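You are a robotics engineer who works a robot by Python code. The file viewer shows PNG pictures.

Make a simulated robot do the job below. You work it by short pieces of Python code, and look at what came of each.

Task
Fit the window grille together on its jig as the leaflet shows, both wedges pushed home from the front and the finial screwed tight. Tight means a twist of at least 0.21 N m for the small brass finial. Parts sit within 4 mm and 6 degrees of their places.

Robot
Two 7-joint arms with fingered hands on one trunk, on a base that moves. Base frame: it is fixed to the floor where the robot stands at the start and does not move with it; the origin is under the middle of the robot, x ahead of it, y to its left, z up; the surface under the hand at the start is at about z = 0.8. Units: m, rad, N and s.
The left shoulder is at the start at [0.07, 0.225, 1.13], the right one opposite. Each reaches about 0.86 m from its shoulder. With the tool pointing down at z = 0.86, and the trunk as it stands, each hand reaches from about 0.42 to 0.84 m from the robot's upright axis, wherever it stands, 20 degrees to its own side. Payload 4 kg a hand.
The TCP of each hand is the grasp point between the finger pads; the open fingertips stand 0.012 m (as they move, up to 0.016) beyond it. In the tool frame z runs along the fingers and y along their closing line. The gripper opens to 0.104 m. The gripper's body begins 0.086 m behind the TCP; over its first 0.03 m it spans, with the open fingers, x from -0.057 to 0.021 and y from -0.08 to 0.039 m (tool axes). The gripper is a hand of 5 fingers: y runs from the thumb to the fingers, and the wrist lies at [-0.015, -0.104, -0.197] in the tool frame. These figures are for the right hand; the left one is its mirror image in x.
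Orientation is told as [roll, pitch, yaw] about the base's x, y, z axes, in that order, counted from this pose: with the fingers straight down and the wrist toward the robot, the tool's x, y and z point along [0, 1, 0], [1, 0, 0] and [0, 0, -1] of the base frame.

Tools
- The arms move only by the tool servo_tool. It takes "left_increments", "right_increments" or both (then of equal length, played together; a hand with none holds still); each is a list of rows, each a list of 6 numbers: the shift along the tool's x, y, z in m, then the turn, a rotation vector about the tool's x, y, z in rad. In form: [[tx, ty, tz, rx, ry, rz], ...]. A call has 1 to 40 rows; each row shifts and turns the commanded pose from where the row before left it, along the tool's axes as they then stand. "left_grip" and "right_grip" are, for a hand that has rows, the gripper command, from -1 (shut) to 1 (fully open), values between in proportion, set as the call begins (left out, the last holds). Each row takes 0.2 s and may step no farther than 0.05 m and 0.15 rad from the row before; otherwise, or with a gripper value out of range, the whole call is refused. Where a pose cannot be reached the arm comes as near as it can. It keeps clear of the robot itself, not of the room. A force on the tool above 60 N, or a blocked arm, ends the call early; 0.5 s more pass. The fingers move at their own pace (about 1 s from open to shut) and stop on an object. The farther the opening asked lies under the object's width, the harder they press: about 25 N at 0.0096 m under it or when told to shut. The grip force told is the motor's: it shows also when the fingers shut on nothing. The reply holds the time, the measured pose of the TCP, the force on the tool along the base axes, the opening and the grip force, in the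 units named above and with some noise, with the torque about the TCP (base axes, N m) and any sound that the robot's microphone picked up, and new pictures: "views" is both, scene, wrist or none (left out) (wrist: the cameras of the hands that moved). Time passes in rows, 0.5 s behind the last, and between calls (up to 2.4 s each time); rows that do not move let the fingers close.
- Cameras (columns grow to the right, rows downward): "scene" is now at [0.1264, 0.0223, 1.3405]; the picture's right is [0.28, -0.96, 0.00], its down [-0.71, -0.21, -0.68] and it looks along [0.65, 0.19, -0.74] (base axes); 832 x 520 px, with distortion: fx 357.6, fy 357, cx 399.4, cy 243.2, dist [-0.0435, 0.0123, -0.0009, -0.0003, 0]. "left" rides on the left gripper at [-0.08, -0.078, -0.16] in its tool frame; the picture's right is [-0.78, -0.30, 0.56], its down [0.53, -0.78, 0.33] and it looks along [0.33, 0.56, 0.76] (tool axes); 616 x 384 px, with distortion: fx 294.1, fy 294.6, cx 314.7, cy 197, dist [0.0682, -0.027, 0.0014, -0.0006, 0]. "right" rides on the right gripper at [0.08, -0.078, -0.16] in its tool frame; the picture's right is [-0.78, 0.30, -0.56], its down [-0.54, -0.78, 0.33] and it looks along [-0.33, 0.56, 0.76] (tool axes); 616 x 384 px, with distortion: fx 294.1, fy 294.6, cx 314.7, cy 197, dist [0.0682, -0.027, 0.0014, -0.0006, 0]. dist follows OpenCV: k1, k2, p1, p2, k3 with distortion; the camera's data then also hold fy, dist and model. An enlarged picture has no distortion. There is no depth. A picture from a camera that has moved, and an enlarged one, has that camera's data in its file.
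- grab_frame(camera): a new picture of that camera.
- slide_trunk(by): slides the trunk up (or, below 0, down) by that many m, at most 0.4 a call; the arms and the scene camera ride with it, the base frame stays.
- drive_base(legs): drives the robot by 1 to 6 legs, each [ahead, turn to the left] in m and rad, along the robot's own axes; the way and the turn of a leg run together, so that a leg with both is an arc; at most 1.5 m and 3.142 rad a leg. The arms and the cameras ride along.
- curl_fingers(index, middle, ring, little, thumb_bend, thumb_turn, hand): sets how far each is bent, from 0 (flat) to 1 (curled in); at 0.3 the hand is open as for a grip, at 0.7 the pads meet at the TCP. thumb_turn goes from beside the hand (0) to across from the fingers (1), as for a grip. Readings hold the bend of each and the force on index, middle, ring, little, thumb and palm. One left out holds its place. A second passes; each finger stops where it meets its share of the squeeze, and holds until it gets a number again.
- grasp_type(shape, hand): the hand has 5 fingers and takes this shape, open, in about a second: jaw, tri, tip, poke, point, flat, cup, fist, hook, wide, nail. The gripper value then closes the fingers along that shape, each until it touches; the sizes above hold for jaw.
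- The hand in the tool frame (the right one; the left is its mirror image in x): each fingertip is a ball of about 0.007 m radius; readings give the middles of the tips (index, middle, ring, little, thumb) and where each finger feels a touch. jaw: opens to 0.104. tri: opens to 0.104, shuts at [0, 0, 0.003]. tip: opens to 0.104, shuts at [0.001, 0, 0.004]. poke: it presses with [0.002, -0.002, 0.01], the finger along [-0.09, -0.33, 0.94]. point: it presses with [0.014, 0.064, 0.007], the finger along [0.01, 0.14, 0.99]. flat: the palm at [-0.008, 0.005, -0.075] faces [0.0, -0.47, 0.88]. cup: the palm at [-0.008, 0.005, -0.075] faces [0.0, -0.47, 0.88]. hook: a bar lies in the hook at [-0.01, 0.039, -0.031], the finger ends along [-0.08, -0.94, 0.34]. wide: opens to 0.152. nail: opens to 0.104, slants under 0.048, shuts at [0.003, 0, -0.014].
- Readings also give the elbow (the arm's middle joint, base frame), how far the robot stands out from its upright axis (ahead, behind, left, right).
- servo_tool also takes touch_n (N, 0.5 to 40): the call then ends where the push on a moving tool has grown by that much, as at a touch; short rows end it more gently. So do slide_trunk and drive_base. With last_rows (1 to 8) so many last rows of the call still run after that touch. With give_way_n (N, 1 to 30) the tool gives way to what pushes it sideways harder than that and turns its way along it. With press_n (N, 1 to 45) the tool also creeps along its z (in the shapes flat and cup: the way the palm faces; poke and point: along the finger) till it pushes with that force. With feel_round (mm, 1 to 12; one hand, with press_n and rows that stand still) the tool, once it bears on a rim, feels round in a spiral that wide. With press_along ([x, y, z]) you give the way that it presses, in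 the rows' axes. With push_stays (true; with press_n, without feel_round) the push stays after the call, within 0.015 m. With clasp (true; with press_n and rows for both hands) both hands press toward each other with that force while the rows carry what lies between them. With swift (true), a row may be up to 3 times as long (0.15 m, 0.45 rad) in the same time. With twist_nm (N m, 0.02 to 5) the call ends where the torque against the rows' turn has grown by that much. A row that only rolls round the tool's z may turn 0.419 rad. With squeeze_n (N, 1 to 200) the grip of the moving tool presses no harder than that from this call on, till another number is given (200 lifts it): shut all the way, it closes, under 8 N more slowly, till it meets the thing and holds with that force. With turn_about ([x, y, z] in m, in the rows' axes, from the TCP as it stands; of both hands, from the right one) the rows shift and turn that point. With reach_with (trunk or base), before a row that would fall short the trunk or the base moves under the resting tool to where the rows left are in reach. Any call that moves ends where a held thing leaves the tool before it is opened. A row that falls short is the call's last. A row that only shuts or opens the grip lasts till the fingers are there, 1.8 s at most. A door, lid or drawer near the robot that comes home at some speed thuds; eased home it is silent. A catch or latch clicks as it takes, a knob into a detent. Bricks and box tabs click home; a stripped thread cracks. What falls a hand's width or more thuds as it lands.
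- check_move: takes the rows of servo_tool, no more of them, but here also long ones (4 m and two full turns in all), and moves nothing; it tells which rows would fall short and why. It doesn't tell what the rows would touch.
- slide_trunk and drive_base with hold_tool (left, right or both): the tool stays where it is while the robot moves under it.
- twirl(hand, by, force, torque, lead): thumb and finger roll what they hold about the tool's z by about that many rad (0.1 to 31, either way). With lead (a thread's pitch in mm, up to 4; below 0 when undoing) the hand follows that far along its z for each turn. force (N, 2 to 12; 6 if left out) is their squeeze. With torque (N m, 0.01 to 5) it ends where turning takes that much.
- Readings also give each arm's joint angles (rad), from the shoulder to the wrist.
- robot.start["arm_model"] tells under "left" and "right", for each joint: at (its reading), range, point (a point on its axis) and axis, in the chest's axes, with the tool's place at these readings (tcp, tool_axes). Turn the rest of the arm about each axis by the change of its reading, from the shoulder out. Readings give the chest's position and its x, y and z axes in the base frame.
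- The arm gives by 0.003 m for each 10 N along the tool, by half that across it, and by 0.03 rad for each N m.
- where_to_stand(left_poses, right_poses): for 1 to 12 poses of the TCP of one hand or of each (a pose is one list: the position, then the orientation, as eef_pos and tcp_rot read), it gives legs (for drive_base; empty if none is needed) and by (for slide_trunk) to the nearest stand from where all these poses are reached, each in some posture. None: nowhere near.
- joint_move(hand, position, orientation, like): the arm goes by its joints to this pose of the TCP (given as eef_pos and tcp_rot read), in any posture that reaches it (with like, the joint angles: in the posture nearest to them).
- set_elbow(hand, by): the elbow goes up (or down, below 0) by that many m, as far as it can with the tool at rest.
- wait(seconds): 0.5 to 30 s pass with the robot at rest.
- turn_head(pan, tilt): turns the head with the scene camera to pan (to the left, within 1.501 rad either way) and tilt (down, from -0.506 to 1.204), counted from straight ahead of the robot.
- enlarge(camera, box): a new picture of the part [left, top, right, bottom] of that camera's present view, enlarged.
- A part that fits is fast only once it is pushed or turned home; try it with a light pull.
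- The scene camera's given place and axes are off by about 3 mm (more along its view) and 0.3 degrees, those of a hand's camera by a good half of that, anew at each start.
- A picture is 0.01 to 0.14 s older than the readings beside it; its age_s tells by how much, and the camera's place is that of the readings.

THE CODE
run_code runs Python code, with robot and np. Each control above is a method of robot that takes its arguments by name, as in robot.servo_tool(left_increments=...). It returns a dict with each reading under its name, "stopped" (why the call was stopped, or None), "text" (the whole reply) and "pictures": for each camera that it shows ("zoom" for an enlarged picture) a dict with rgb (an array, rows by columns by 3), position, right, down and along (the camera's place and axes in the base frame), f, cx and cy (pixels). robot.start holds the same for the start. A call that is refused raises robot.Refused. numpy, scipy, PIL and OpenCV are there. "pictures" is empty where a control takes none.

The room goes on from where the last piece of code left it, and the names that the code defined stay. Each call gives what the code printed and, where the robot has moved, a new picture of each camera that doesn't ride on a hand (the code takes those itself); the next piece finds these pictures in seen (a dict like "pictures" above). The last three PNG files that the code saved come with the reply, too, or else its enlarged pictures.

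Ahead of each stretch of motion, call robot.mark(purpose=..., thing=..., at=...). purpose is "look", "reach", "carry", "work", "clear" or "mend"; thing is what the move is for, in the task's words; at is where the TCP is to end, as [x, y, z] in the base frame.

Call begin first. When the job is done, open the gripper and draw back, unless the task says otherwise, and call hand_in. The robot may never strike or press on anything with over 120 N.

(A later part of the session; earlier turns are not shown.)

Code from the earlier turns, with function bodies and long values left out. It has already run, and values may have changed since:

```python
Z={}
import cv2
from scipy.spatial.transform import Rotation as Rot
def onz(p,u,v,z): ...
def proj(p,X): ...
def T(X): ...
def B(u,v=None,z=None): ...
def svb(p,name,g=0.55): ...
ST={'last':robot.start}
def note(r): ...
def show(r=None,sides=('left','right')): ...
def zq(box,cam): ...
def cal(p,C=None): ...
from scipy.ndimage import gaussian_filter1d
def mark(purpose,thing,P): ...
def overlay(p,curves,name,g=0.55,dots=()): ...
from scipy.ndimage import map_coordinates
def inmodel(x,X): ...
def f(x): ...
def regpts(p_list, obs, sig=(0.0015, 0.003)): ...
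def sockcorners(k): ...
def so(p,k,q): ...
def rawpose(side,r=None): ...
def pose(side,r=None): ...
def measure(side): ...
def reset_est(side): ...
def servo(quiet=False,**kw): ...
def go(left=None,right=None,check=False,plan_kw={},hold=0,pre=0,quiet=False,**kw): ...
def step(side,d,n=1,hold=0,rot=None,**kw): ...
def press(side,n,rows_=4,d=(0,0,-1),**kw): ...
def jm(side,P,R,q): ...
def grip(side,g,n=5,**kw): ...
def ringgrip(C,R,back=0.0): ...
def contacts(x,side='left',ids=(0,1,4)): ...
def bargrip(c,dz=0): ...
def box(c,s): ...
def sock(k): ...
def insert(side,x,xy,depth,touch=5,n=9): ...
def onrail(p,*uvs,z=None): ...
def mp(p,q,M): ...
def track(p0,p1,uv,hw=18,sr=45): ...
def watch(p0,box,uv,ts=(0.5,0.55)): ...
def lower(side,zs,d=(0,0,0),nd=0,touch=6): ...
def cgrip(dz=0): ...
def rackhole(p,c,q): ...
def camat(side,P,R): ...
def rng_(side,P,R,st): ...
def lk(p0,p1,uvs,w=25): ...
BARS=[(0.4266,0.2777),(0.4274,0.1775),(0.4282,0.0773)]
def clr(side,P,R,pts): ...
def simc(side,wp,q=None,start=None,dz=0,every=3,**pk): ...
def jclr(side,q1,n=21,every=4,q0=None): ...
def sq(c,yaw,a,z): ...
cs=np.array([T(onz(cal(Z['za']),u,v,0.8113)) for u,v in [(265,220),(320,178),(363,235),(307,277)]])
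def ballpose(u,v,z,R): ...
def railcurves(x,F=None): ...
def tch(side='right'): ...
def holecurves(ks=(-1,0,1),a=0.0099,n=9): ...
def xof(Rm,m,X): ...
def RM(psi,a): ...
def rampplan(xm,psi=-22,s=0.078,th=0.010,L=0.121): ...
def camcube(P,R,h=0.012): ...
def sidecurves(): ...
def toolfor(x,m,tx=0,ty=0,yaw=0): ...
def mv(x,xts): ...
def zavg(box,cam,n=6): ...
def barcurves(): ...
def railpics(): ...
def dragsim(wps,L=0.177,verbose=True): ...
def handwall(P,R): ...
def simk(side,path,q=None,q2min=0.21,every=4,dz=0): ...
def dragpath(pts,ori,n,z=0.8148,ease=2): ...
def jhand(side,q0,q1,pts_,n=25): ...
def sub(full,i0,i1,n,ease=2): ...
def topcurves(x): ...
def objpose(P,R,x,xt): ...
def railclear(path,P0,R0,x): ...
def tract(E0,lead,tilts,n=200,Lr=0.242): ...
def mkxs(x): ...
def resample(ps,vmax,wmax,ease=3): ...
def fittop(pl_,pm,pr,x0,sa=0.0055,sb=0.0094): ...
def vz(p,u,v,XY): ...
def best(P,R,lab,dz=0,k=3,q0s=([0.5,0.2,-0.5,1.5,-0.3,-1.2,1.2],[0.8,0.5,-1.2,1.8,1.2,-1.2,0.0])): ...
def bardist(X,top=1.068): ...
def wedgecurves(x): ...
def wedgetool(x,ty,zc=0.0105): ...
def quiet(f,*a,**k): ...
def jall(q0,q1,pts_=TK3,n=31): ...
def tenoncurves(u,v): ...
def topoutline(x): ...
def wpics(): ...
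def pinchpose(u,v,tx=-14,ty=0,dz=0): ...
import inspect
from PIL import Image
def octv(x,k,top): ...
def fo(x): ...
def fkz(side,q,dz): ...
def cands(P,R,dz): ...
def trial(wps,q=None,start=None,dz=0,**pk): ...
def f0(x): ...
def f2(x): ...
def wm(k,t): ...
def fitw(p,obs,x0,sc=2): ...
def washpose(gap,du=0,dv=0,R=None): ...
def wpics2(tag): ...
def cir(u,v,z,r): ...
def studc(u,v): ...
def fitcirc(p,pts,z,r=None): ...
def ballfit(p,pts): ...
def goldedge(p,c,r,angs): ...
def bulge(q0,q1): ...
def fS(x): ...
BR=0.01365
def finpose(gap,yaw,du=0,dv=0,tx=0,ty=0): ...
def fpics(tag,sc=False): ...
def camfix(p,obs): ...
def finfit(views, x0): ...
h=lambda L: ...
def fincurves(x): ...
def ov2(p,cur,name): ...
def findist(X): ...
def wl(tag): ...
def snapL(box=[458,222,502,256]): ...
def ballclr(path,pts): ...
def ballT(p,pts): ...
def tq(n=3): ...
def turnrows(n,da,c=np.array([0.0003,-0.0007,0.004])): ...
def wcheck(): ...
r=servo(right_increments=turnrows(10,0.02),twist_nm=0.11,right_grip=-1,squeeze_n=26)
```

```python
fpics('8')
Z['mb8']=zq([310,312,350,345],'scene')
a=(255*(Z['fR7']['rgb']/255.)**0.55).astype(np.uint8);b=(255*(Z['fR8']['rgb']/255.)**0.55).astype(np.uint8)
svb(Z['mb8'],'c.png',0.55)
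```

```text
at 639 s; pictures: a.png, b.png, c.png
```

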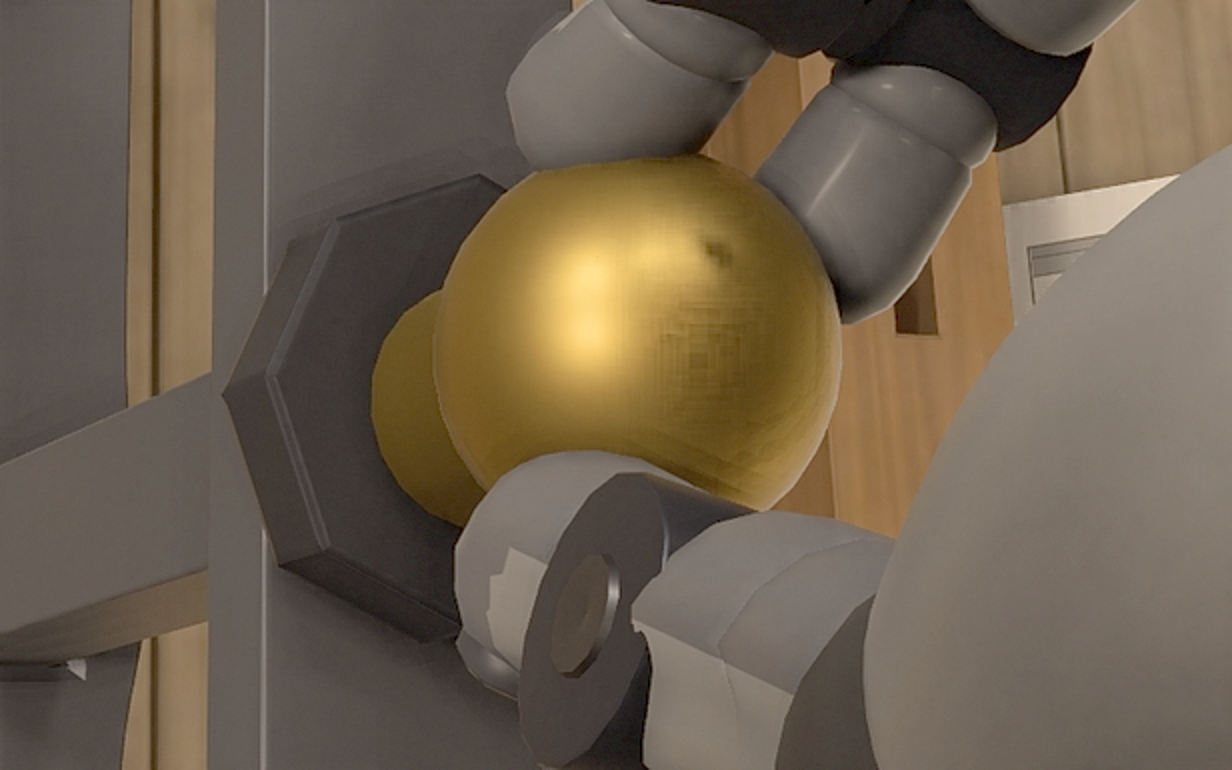

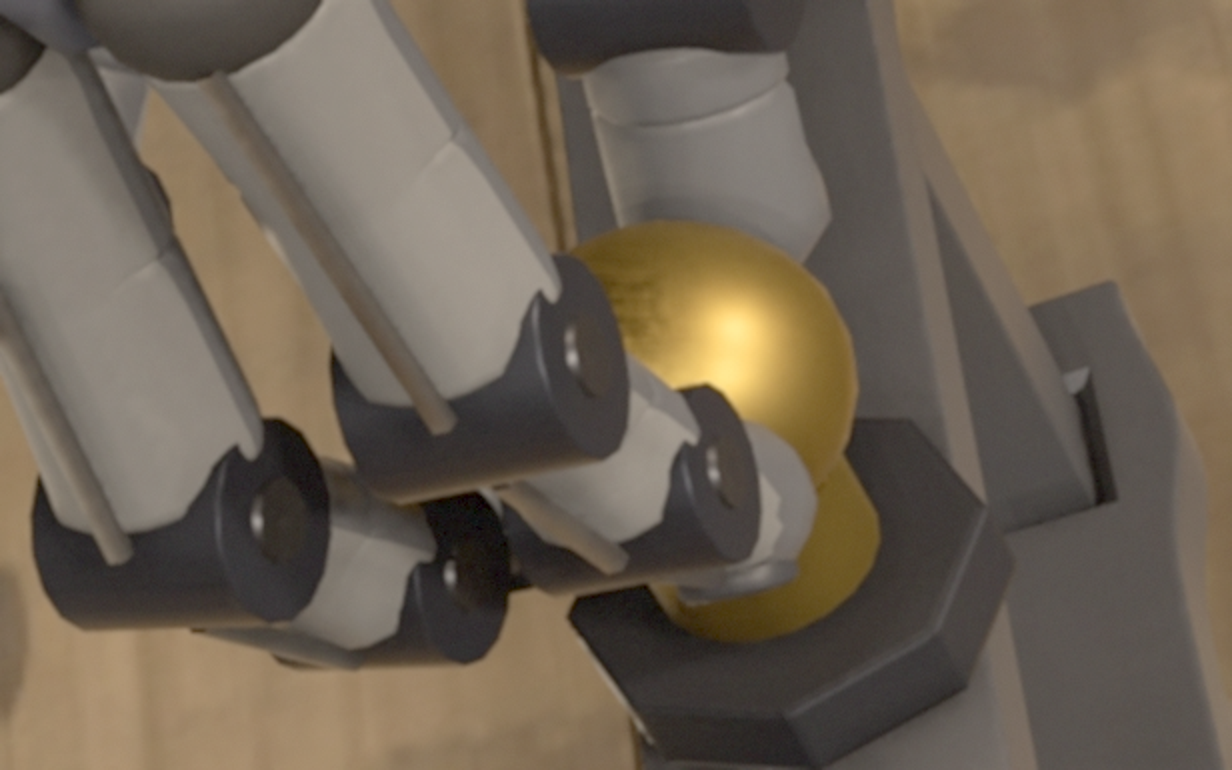

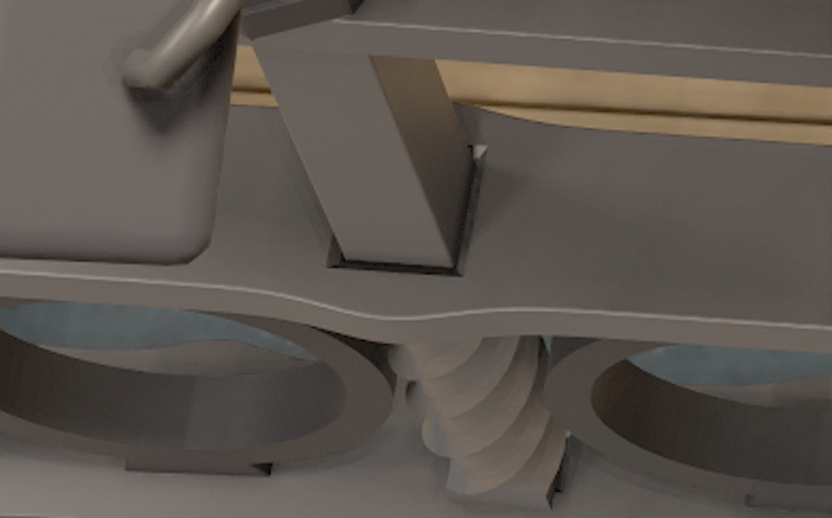

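```python
import matplotlib
matplotlib.use('Agg')
import matplotlib.pyplot as plt
def neckprof(p,c0,plot=None):
    pc=cal(p);im=p['rgb'].astype(float);s=im[...,0]-im[...,2]
    c=np.array(T(onz(pc,c0[0],c0[1],1.0538))[:2])
    camaz=np.arctan2(*(T(pc['position'])[:2]-c)[::-1])
    for it in range(3):
        angs=camaz+np.radians(np.arange(-62,63,1.0));out=[]
        for a in angs:
            rr=np.arange(0.0072,0.0102,0.00002)
            X=np.array([B(c[0]+r_*np.cos(a),c[1]+r_*np.sin(a),1.0538) for r_ in rr]);uv=proj(pc,X)
            v=gaussian_filter1d(map_coordinates(s,[uv[:,1],uv[:,0]],order=1),5);g=-np.gradient(v);i=np.argmax(g)
            w=np.clip(g[max(0,i-14):i+15],0,None)**2;out.append((rr[max(0,i-14):i+15]*w).sum()/w.sum())
        out=np.array(out);A=np.c_[np.ones(len(angs)),np.cos(angs),np.sin(angs)]
        k=np.linalg.lstsq(A[:,1:],out-0.0086,rcond=None)[0];c=c+k
    res=out-A@np.linalg.lstsq(A,out,rcond=None)[0]
    return np.degrees(angs)%360,res*1e3
cs={'fR4':(456,410),'fR5':(460,408),'fR6':(432,420),'fR7':(494,412),'fR8':(472,408)}
fig,ax=plt.subplots(5,1,figsize=(11,10),sharex=True)
NP={}
for i,(k,c0) in enumerate(cs.items()):
    a,r_=neckprof(Z[k],(c0[0]/2,c0[1]/2));NP[k]=(a,r_);ax[i].plot(a,r_);ax[i].set_title(k);ax[i].set_ylim(-.2,.2);ax[i].grid()
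    amp=[abs(np.mean(np.clip(r_,-.15,.15)*np.exp(1j*N*np.radians(a)))) for N in range(10,40)];N=10+int(np.argmax(amp));print(k,N,round(max(amp),3))
plt.tight_layout();plt.savefig('a.png',dpi=80)
```

```text
Traceback (most recent call last):
  File "code320", line 1, in <module>
    import matplotlib
ModuleNotFoundError: No module named 'matplotlib'
at 639 s; pictures: none, as the robot has not moved
```

```python
def neckprof(p,c0):
    pc=cal(p);im=p['rgb'].astype(float);s=im[...,0]-im[...,2]
    c=np.array(T(onz(pc,c0[0],c0[1],1.0538))[:2])
    camaz=np.arctan2(*(T(pc['position'])[:2]-c)[::-1])
    for it in range(3):
        angs=camaz+np.radians(np.arange(-62,63,1.0));out=[]
        for a in angs:
            rr=np.arange(0.0072,0.0102,0.00002)
            X=np.array([B(c[0]+r_*np.cos(a),c[1]+r_*np.sin(a),1.0538) for r_ in rr]);uv=proj(pc,X)
            v=gaussian_filter1d(map_coordinates(s,[uv[:,1],uv[:,0]],order=1),5);g=-np.gradient(v);i=np.argmax(g)
            w=np.clip(g[max(0,i-14):i+15],0,None)**2;out.append((rr[max(0,i-14):i+15]*w).sum()/w.sum())
        out=np.array(out);A=np.c_[np.ones(len(angs)),np.cos(angs),np.sin(angs)]
        k=np.linalg.lstsq(A[:,1:],out-0.0086,rcond=None)[0];c=c+k
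    res=out-A@np.linalg.lstsq(A,out,rcond=None)[0]
    return np.degrees(angs)%360,res*1e3
cs={'fR4':(456,410),'fR5':(460,408),'fR6':(432,420),'fR7':(494,412),'fR8':(472,408)}
NP={}
def plotnp(keys):
    cv=np.full((180*len(keys),1100,3),255,np.uint8)
    for i,k in enumerate(keys):
        a,r_=NP[k]
        for g in range(130,300,10): cv2.line(cv,(int((g-125)*6),180*i),(int((g-125)*6),180*i+179),(220,220,220));cv2.putText(cv,str(g),(int((g-125)*6),180*i+175),0,0.35,(0,0,0))
        cv2.polylines(cv,[np.c_[(a-125)*6,180*i+90-np.clip(r_,-.2,.2)*400].astype(np.int32)],False,(200,0,0),2);cv2.putText(cv,k,(5,180*i+20),0,0.6,(0,0,0))
        z=[np.mean(np.clip(r_,-.15,.15)*np.exp(1j*N*np.radians(a))) for N in range(10,40)];N=10+int(np.argmax(np.abs(z)));print(k,'N',N,round(max(np.abs(z)),3),{n:round(np.degrees(np.angle(z[n-10]))/n%(360/n),1) for n in (16,18,20,24)})
    Image.fromarray(cv).save('a.png')
for k,c0 in cs.items(): NP[k]=neckprof(Z[k],(c0[0]/2,c0[1]/2))
plotnp(list(cs))
```

```text
fR4 N 19 0.022 {16: np.float64(0.9), 18: np.float64(5.5), 20: np.float64(7.4), 24: np.float64(3.2)}
fR5 N 19 0.021 {16: np.float64(4.8), 18: np.float64(2.3), 20: np.float64(4.8), 24: np.float64(1.6)}
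fR6 N 11 0.023 {16: np.float64(0.8), 18: np.float64(6.3), 20: np.float64(4.0), 24: np.float64(2.0)}
fR7 N 11 0.02 {16: np.float64(1.4), 18: np.float64(5.0), 20: np.float64(4.8), 24: np.float64(2.4)}
fR8 N 19 0.023 {16: np.float64(14.1), 18: np.float64(4.8), 20: np.float64(6.6), 24: np.float64(2.4)}
at 639 s; pictures: a.png
```

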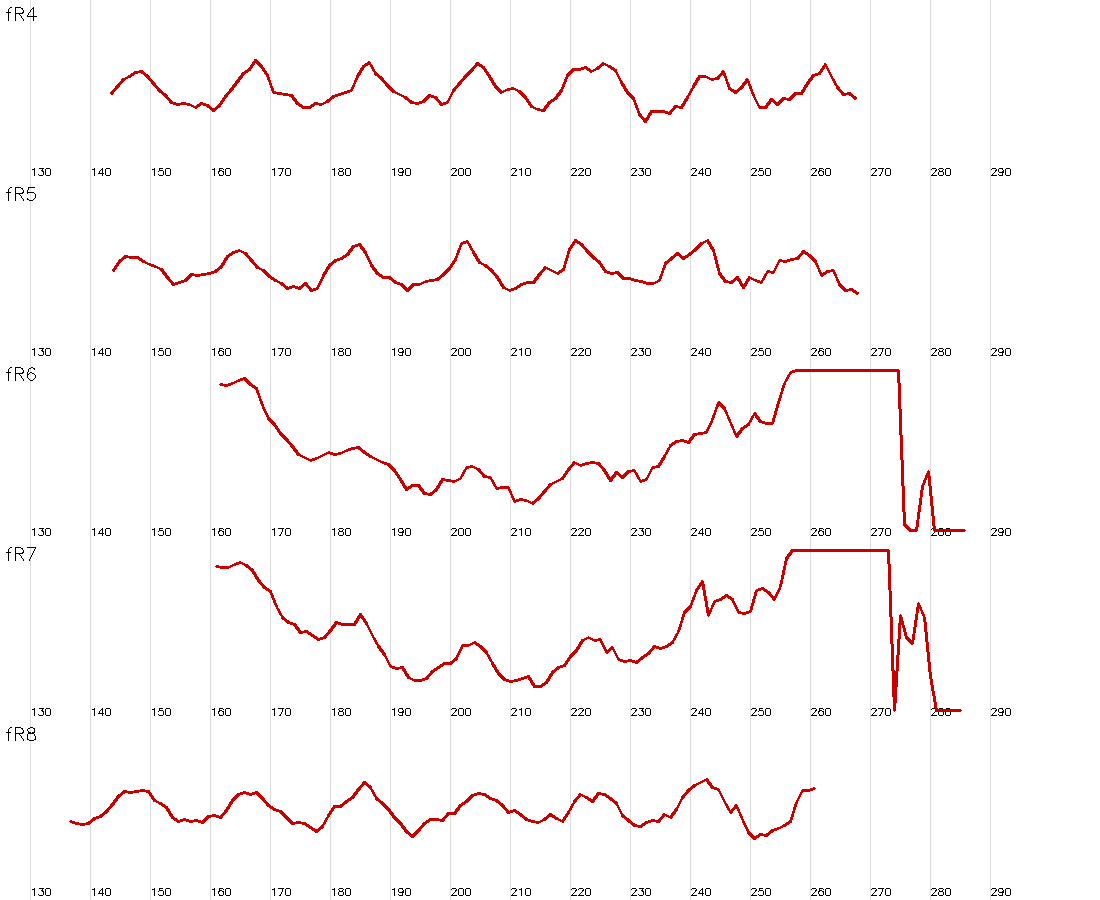

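```python
def phase(tag,c0=(236,204)):
    Z['fR'+tag]=zq([255,220,345,300],'right');NP['fR'+tag]=neckprof(Z['fR'+tag],c0);a,r_=NP['fR'+tag]
    m=a<a.min()+105;A=np.c_[np.ones(m.sum()),np.cos(np.radians(a[m])),np.sin(np.radians(a[m]))];rr=r_[m]-A@np.linalg.lstsq(A,r_[m],rcond=None)[0]
    z=np.mean(np.clip(rr,-.1,.1)*np.exp(19j*np.radians(a[m])));ph=np.degrees(np.angle(z))/19%(360/19);print('   phase',round(ph,1),'amp',round(abs(z),3));return ph
phase('8')
r=servo(right_increments=turnrows(5,0.028),twist_nm=0.17);tch()
phase('9');tq(2);phase('10');wcheck()
```

```text
phase 15.4 amp 0.019
t 641.6 stopped None chest [0.0279, 0.0076, 1.439]
  right T [0.4285 0.1794 1.0831] yaw,ru,rv [56.46  0.   -0.23] F [-1.5 -0.3  4. ] M [ 0.03 -0.02  0.17] w 0.0141 gf 25.2 elb [ 0.461 -0.215  1.301]
    q [1.133, 0.375, -1.632, 1.953, 0.562, -1.143, 1.031] ff [16.7, 11.1, 0.1, 0.0, 21.5, 0.0]
  > right joints allow a turn about the tool's z of: [2.094, -3.665]
    est right [0.4276 0.1795 1.0825]
   tips [[0.0092, 0.0115, 0.004], [-0.0083, 0.014, 0.0032], [-0.025, -0.0039, -0.066], [-0.0003, -0.0169, 0.0023]] 
   touch [[0.009, 0.0086, 0.0044], [-0.007, 0.0094, 0.0049], None, None, [-0.0005, -0.0126, 0.0036]]
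   phase 15.0 amp 0.021
   M [0.21 0.2 ] mean [ 0.014 -0.004  0.205] F [-0.1 -0.6  5. ] ff [16.5, 11.1, 0.0, 0.0, 22.0, 0.0] gf 24.8
   phase 14.6 amp 0.021
at 643 s; pictures: scene, a.png
```

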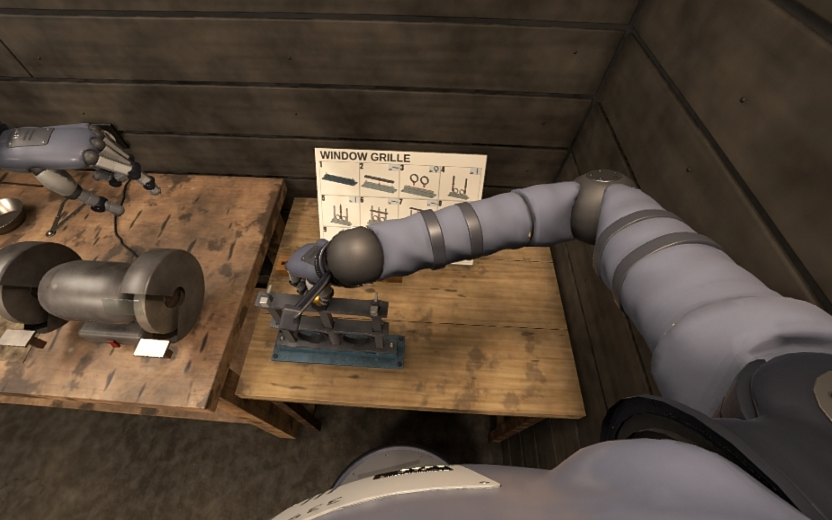

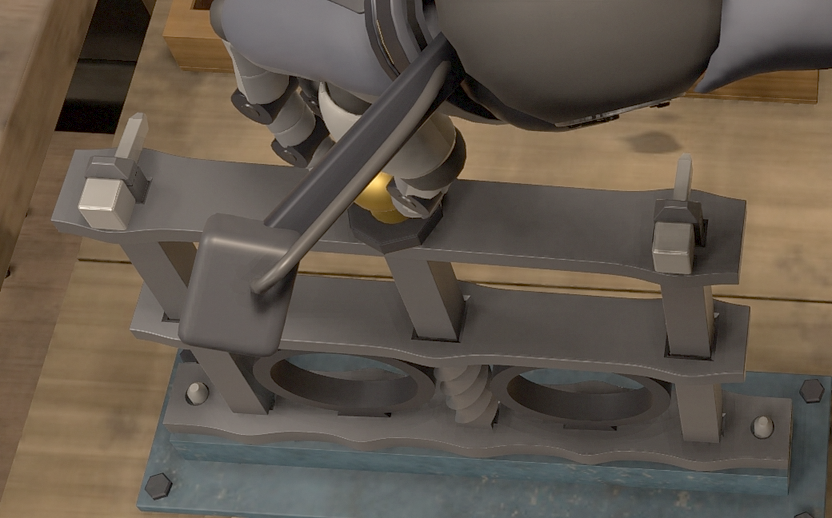

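```python
def ph2(k,c0):
    a,r_=neckprof(Z[k],c0);m=(a<250)&(a>a.min()+2)
    t=np.radians(a[m]);A=np.c_[np.ones(m.sum()),np.cos(t),np.sin(t),np.cos(2*t),np.sin(2*t),np.cos(19*t),np.sin(19*t)]
    x=np.linalg.lstsq(A,r_[m],rcond=None)[0];return round(np.degrees(np.arctan2(x[6],x[5]))/19%(360/19),1),round(np.hypot(x[5],x[6]),3)
cs2=dict(cs);cs2['fR3']=(468,414);cs2['fR9']=(472,408);cs2['fR10']=(472,408)
for k,c0 in cs2.items(): print(k,ph2(k,(c0[0]/2,c0[1]/2)))
r=grip('right',-0.97,n=3,squeeze_n=200);tch()
```

```text
fR4 (np.float64(16.0), np.float64(0.047))
fR5 (np.float64(13.2), np.float64(0.043))
fR6 (np.float64(14.3), np.float64(0.036))
fR7 (np.float64(14.4), np.float64(0.047))
fR8 (np.float64(15.4), np.float64(0.039))
fR3 (np.float64(17.5), np.float64(0.039))
fR9 (np.float64(15.1), np.float64(0.041))
fR10 (np.float64(14.5), np.float64(0.043))
t 643.3 stopped None chest [0.0278, 0.0076, 1.4389]
  right T [0.4284 0.1794 1.0832] yaw,ru,rv [56.46  0.   -0.11] F [-0.8 -1.3  5.7] M [-0.02  0.01  0.22] w 0.0141 gf 25.2 elb [ 0.461 -0.215  1.301]
    q [1.133, 0.375, -1.632, 1.953, 0.564, -1.145, 1.031] ff [16.6, 11.1, 0.0, 0.0, 21.9, 0.1]
  > right joints allow a turn about the tool's z of: [2.094, -3.665]
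    est right [0.4276 0.1795 1.0825]
   tips [[0.0092, 0.0115, 0.004], [-0.0083, 0.014, 0.0032], [-0.025, -0.0039, -0.066], [-0.0003, -0.0169, 0.0023]] 
   touch [[0.0074, 0.0096, 0.0052], [-0.0068, 0.0102, 0.0048], None, None, [-0.0003, -0.0123, 0.004]]
at 643 s; pictures: scene
```

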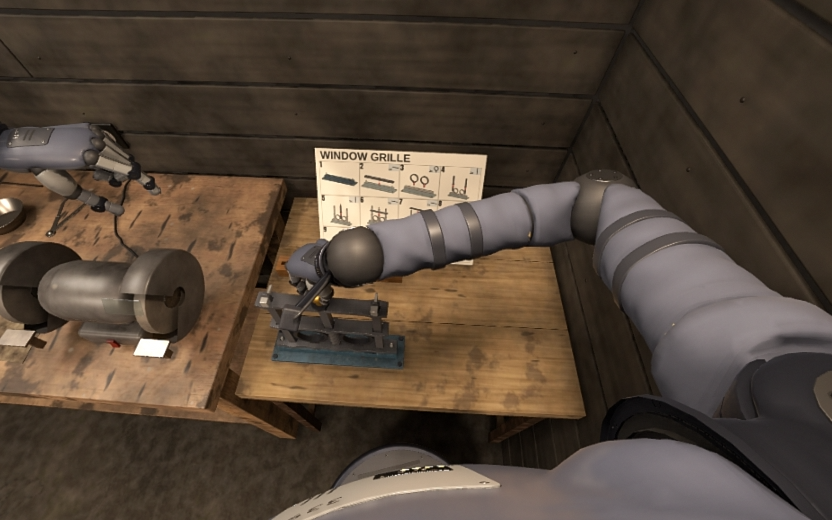

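```python
b=ST['last']['right_bend'];print(b)
r=note(robot.curl_fingers(hand='right',index=min(1,b[0]+0.12),middle=min(1,b[1]+0.12)));show(r,['right']);tch();print(r['right_bend'],T(r['right_mean force']) if 'right_mean force' in r else '')
```

```text
[0.66, 0.65, 1.0, 1.0, 0.62, 1.0]
t 644.2 stopped None chest [0.0277, 0.0075, 1.4389]
  right T [0.4262 0.1792 1.0843] yaw,ru,rv [56.57  0.06 -0.11] F [-0.3 -0.5  4.9] M [0.02 0.05 0.27] w 0.0159 gf 20.7 elb [ 0.461 -0.215  1.301]
    q [1.133, 0.375, -1.632, 1.955, 0.565, -1.143, 1.031] ff [14.0, 7.4, 0.1, 0.1, 18.8, 0.0]
   tips [[0.0081, 0.014, 0.0037], [-0.0124, 0.014, 0.0022], [-0.025, -0.0039, -0.066], [0.0011, -0.0158, 0.0018]] 
   touch [[0.0063, 0.0112, 0.0055], [-0.0091, 0.0107, 0.0059], None, None, [0.0009, -0.0113, 0.0042]]
[0.64, 0.66, 1.0, 1.0, 0.62, 1.0] [-0.5546 -0.9071  4.86  ]
at 644 s; pictures: scene
```

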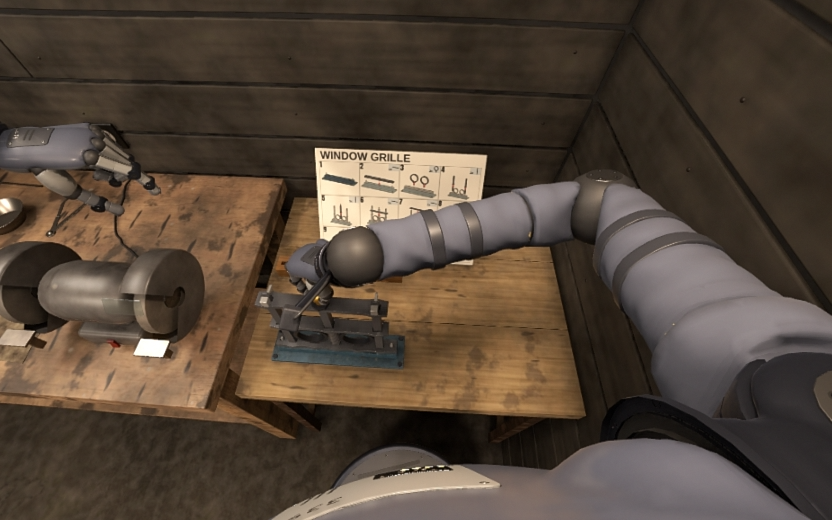

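```python
tq(4);tch();phase('11');wcheck()
im=(255*(Z['fR11']['rgb']/255.)**0.55).astype(np.uint8);Image.fromarray(im).resize((1232,770),Image.BICUBIC).save('b.png')
```

```text
M [ 0.28  0.24  0.04 -0.02] mean [0.024 0.004 0.135] F [-0.3  1.4  3.1] ff [9.1, 0.0, 0.1, 0.0, 0.0, 0.0] gf 4.2
   tips [[0.0041, 0.0099, 0.0023], [-0.0111, -0.003, -0.0063], [-0.025, -0.0039, -0.066], [0.0143, 0.0093, -0.0075]] 
   touch [[0.0072, 0.0082, -0.0002], None, None, None, None]
   phase 11.6 amp 0.011
at 646 s; pictures: scene, a.png, b.png
```

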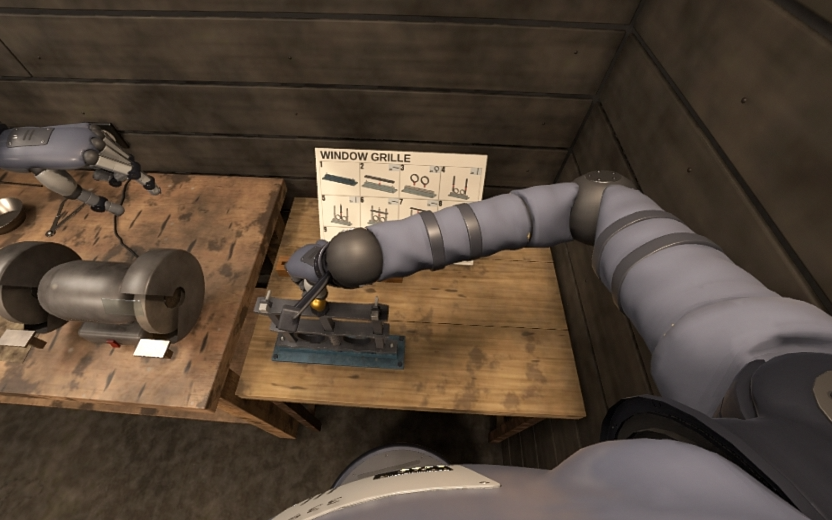

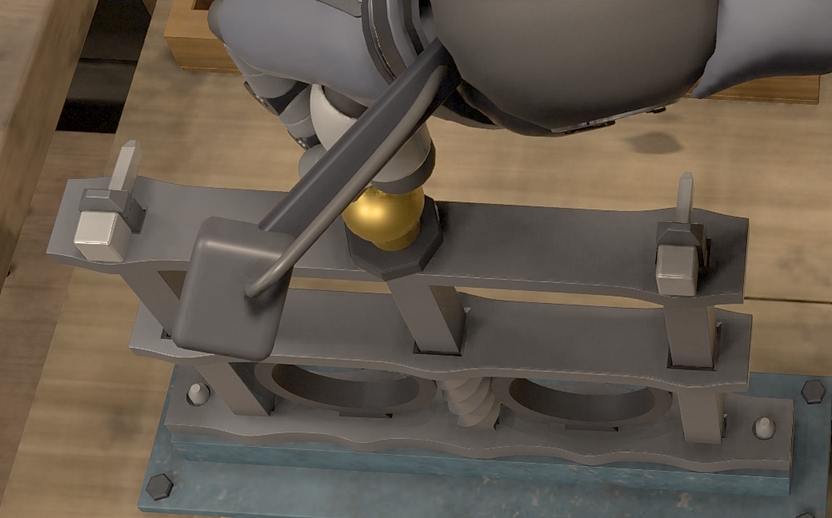

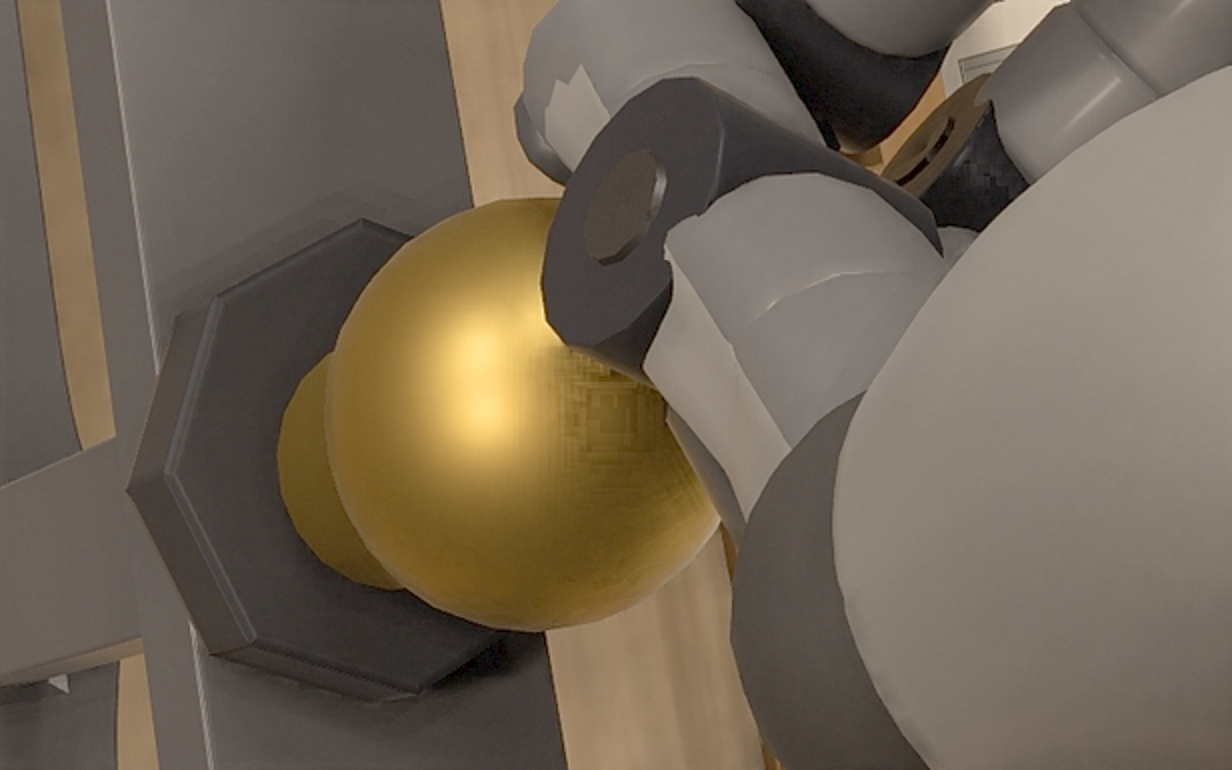

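```python
show(ST['last'],['right']);print(T(ST['last']['right_mean force']),ST['last']['right_bend'])
b1,b2=ballT(Z['fR11'],h([(545,197),(470,208),(400,250),(350,320),(327,410),(340,495),(385,570),(455,617),(530,631),(610,615),(680,570),(718,522)]))
Z['L12']=zq([425,150,545,260],'left');im=(255*(Z['L12']['rgb']/255.)**0.55).astype(np.uint8);Image.fromarray(im).resize((1232,770),Image.BICUBIC).save('a.png')
Z['R12']=zq([230,170,400,320],'right');im=(255*(Z['R12']['rgb']/255.)**0.55).astype(np.uint8);Image.fromarray(im).resize((1232,770),Image.BICUBIC).save('b.png')
svb(zq([290,265,346,320],'scene'),'c.png',0.6)
```

```text
t 646.5 stopped None chest [0.0304, 0.0089, 1.4384]
  right T [0.4284 0.1809 1.0811] yaw,ru,rv [56.05  0.23 -0.11] F [0.8 4.4 0.6] M [ 0.03 -0.01 -0.02] w 0.0 gf 4.2 elb [ 0.46  -0.215  1.303]
    q [1.127, 0.372, -1.632, 1.951, 0.559, -1.147, 1.04] ff [9.1, 0.0, 0.1, 0.0, 0.0, 0.0]
[ 1.0095  5.6414 -0.12  ] [0.7, 0.75, 1.0, 1.0, 0.72, 0.95]
ball [0.4154 0.1763 1.0813] [0.418  0.1767 1.077 ] tool [ 0.0079 -0.0104  0.0017] [ 0.006  -0.0086  0.006 ]
at 646 s; pictures: a.png, b.png, c.png
```

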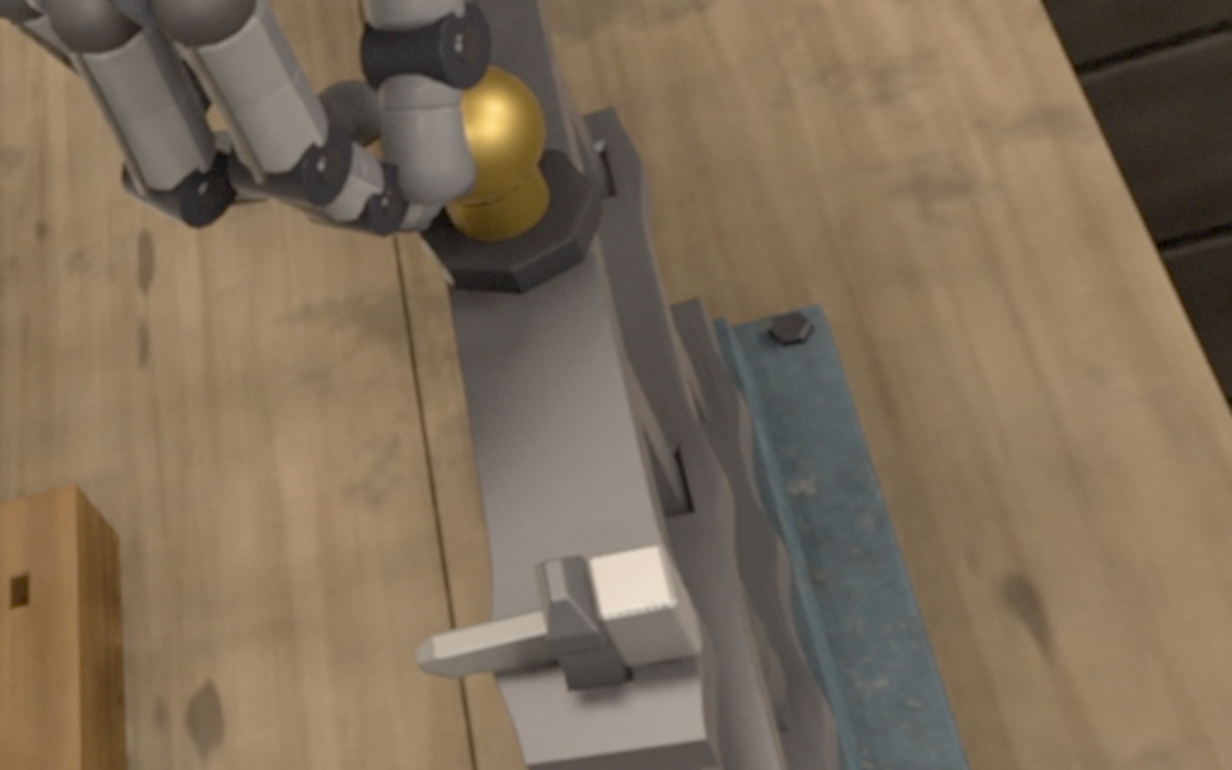

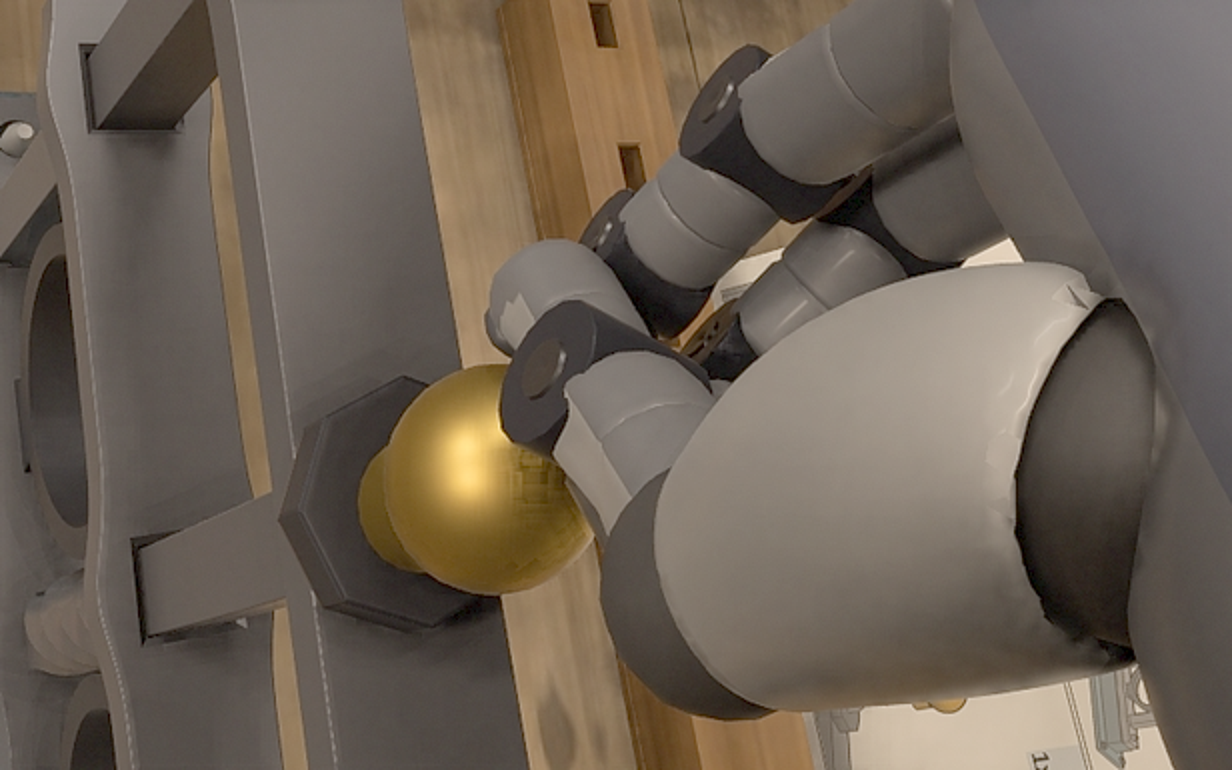

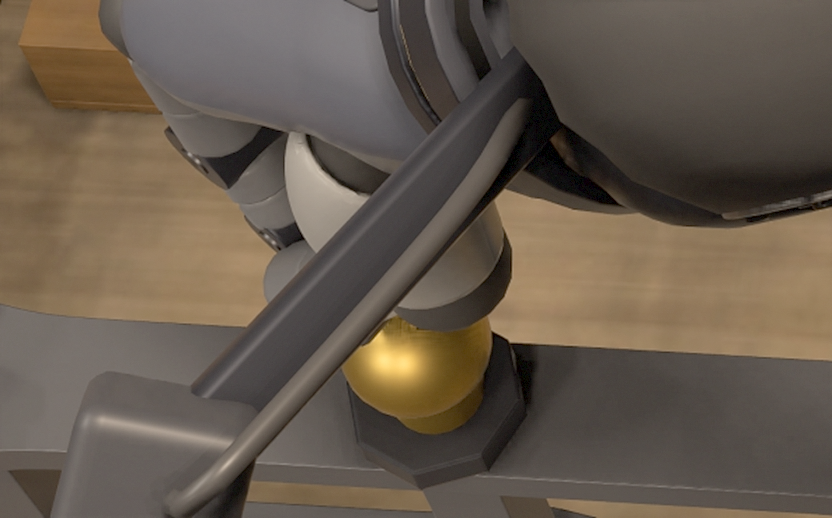

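```python
P,R=pose('right')
mark('mend','finial (thumb slid off; let the grille right itself)',P+B(np.array([0.01,0.006,0.03])))
r=note(robot.curl_fingers(hand='right',index=0.67));reset_est('right');show(r,['right']);tch();print(T(r['right_mean force']))
svb(zq([230,170,400,320],'right'),'b.png');wcheck()
```

```text
t 647.6 stopped None chest [0.0282, 0.0077, 1.4388]
  right T [0.4289 0.1783 1.0808] yaw,ru,rv [56.05  0.11  0.  ] F [0.6 0.2 0.4] M [-0.03 -0.02 -0.02] w 0.0026 gf 0.0 elb [ 0.46  -0.217  1.306]
    q [1.129, 0.374, -1.632, 1.953, 0.56, -1.148, 1.038] ff [0.0, 0.1, 0.0, 0.0, 0.0, 0.0]
   tips [[0.0049, 0.0156, 0.0054], [-0.0105, -0.0074, -0.0091], [-0.025, -0.0039, -0.066], [0.0139, 0.0123, -0.0116]] 
   touch None
[0.4581 0.6638 0.24  ]
at 648 s; pictures: scene, b.png, a.png
```

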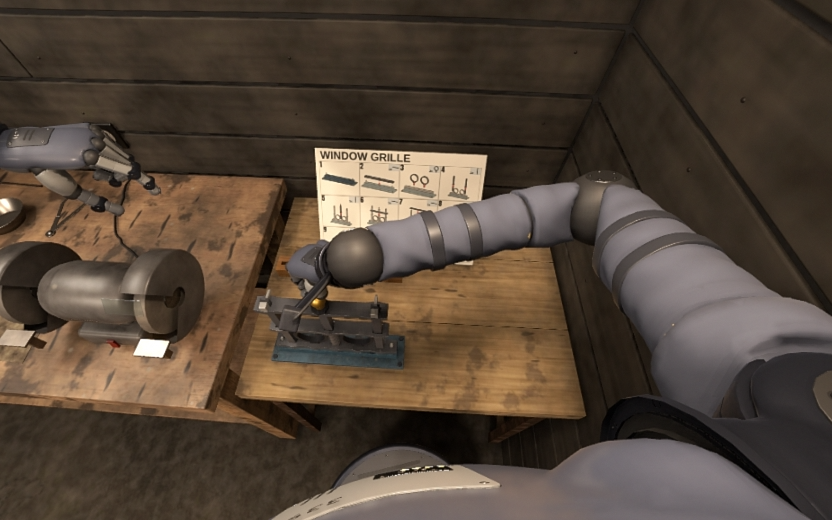

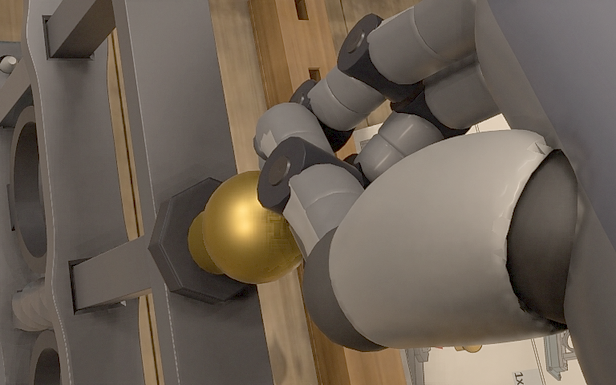

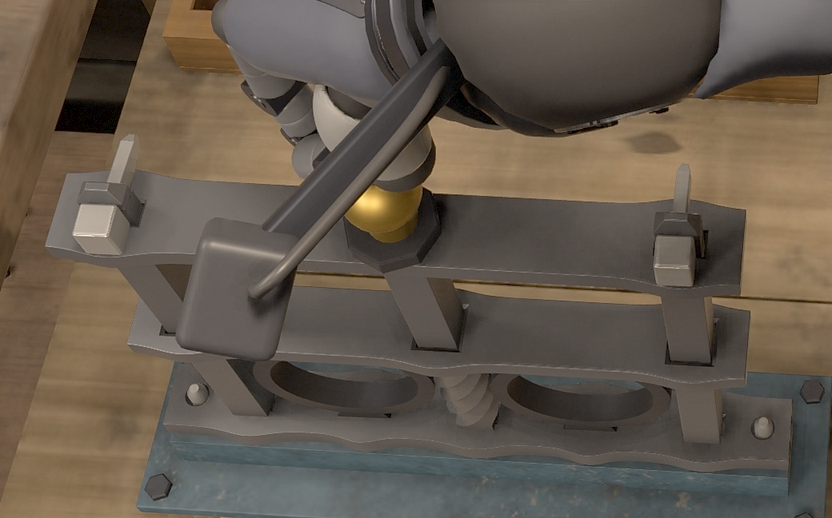

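```python
P,R=pose('right')
r=go(right=[(P+B(np.array([0.002,0.0,0.028])),R)],plan_kw=dict(vmax=0.012,ease=1),touch_n=4)
r=note(robot.grasp_type(shape='tip',hand='right'));tch()
def allpics(tag):
    Z['aS'+tag]=zq([245,275,415,380],'scene');Z['aL'+tag]=zq([425,110,585,290],'left')
    cur=tenoncurves(0.4268,0.278)+tenoncurves(0.4284,0.0778)
    for k,n in(('aS','a'),('aL','b')):
        im=overlay(Z[k+tag],cur,None,g=0.6,dots=[(B(0.4278,0.1785,1.077),BR)]);Image.fromarray(im).resize((int(im.shape[1]*1.6),int(im.shape[0]*1.6)),Image.BICUBIC).save(n+'.png')
allpics('1');print(BARS)
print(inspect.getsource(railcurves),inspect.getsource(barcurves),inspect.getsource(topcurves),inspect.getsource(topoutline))
```

```text
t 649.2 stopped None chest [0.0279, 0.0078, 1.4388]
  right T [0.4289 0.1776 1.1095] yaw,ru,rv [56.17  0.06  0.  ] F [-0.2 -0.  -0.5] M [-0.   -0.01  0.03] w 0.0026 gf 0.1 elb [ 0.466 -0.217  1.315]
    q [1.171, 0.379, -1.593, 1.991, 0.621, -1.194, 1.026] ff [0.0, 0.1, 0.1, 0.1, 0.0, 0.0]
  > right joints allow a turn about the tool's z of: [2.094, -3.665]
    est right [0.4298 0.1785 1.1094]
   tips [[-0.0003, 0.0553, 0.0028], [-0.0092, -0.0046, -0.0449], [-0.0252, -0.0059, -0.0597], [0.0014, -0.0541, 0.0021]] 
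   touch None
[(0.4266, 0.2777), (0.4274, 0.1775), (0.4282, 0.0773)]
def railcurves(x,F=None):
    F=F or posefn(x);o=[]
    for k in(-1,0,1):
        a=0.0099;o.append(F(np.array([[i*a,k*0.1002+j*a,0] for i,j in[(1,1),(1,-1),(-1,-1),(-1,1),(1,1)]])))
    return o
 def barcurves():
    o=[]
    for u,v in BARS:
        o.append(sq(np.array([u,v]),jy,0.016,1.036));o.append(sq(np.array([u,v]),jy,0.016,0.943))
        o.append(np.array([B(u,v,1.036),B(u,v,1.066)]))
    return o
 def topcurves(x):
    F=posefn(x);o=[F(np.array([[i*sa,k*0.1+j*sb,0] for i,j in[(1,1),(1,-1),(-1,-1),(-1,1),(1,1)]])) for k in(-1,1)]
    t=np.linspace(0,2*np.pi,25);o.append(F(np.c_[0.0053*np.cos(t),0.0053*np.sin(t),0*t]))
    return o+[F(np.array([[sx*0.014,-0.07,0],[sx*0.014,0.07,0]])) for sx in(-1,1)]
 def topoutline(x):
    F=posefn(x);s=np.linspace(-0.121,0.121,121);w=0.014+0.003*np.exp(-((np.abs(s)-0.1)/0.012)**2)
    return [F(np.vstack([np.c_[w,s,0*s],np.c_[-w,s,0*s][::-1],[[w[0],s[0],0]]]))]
at 650 s; pictures: scene, a.png, b.png
```

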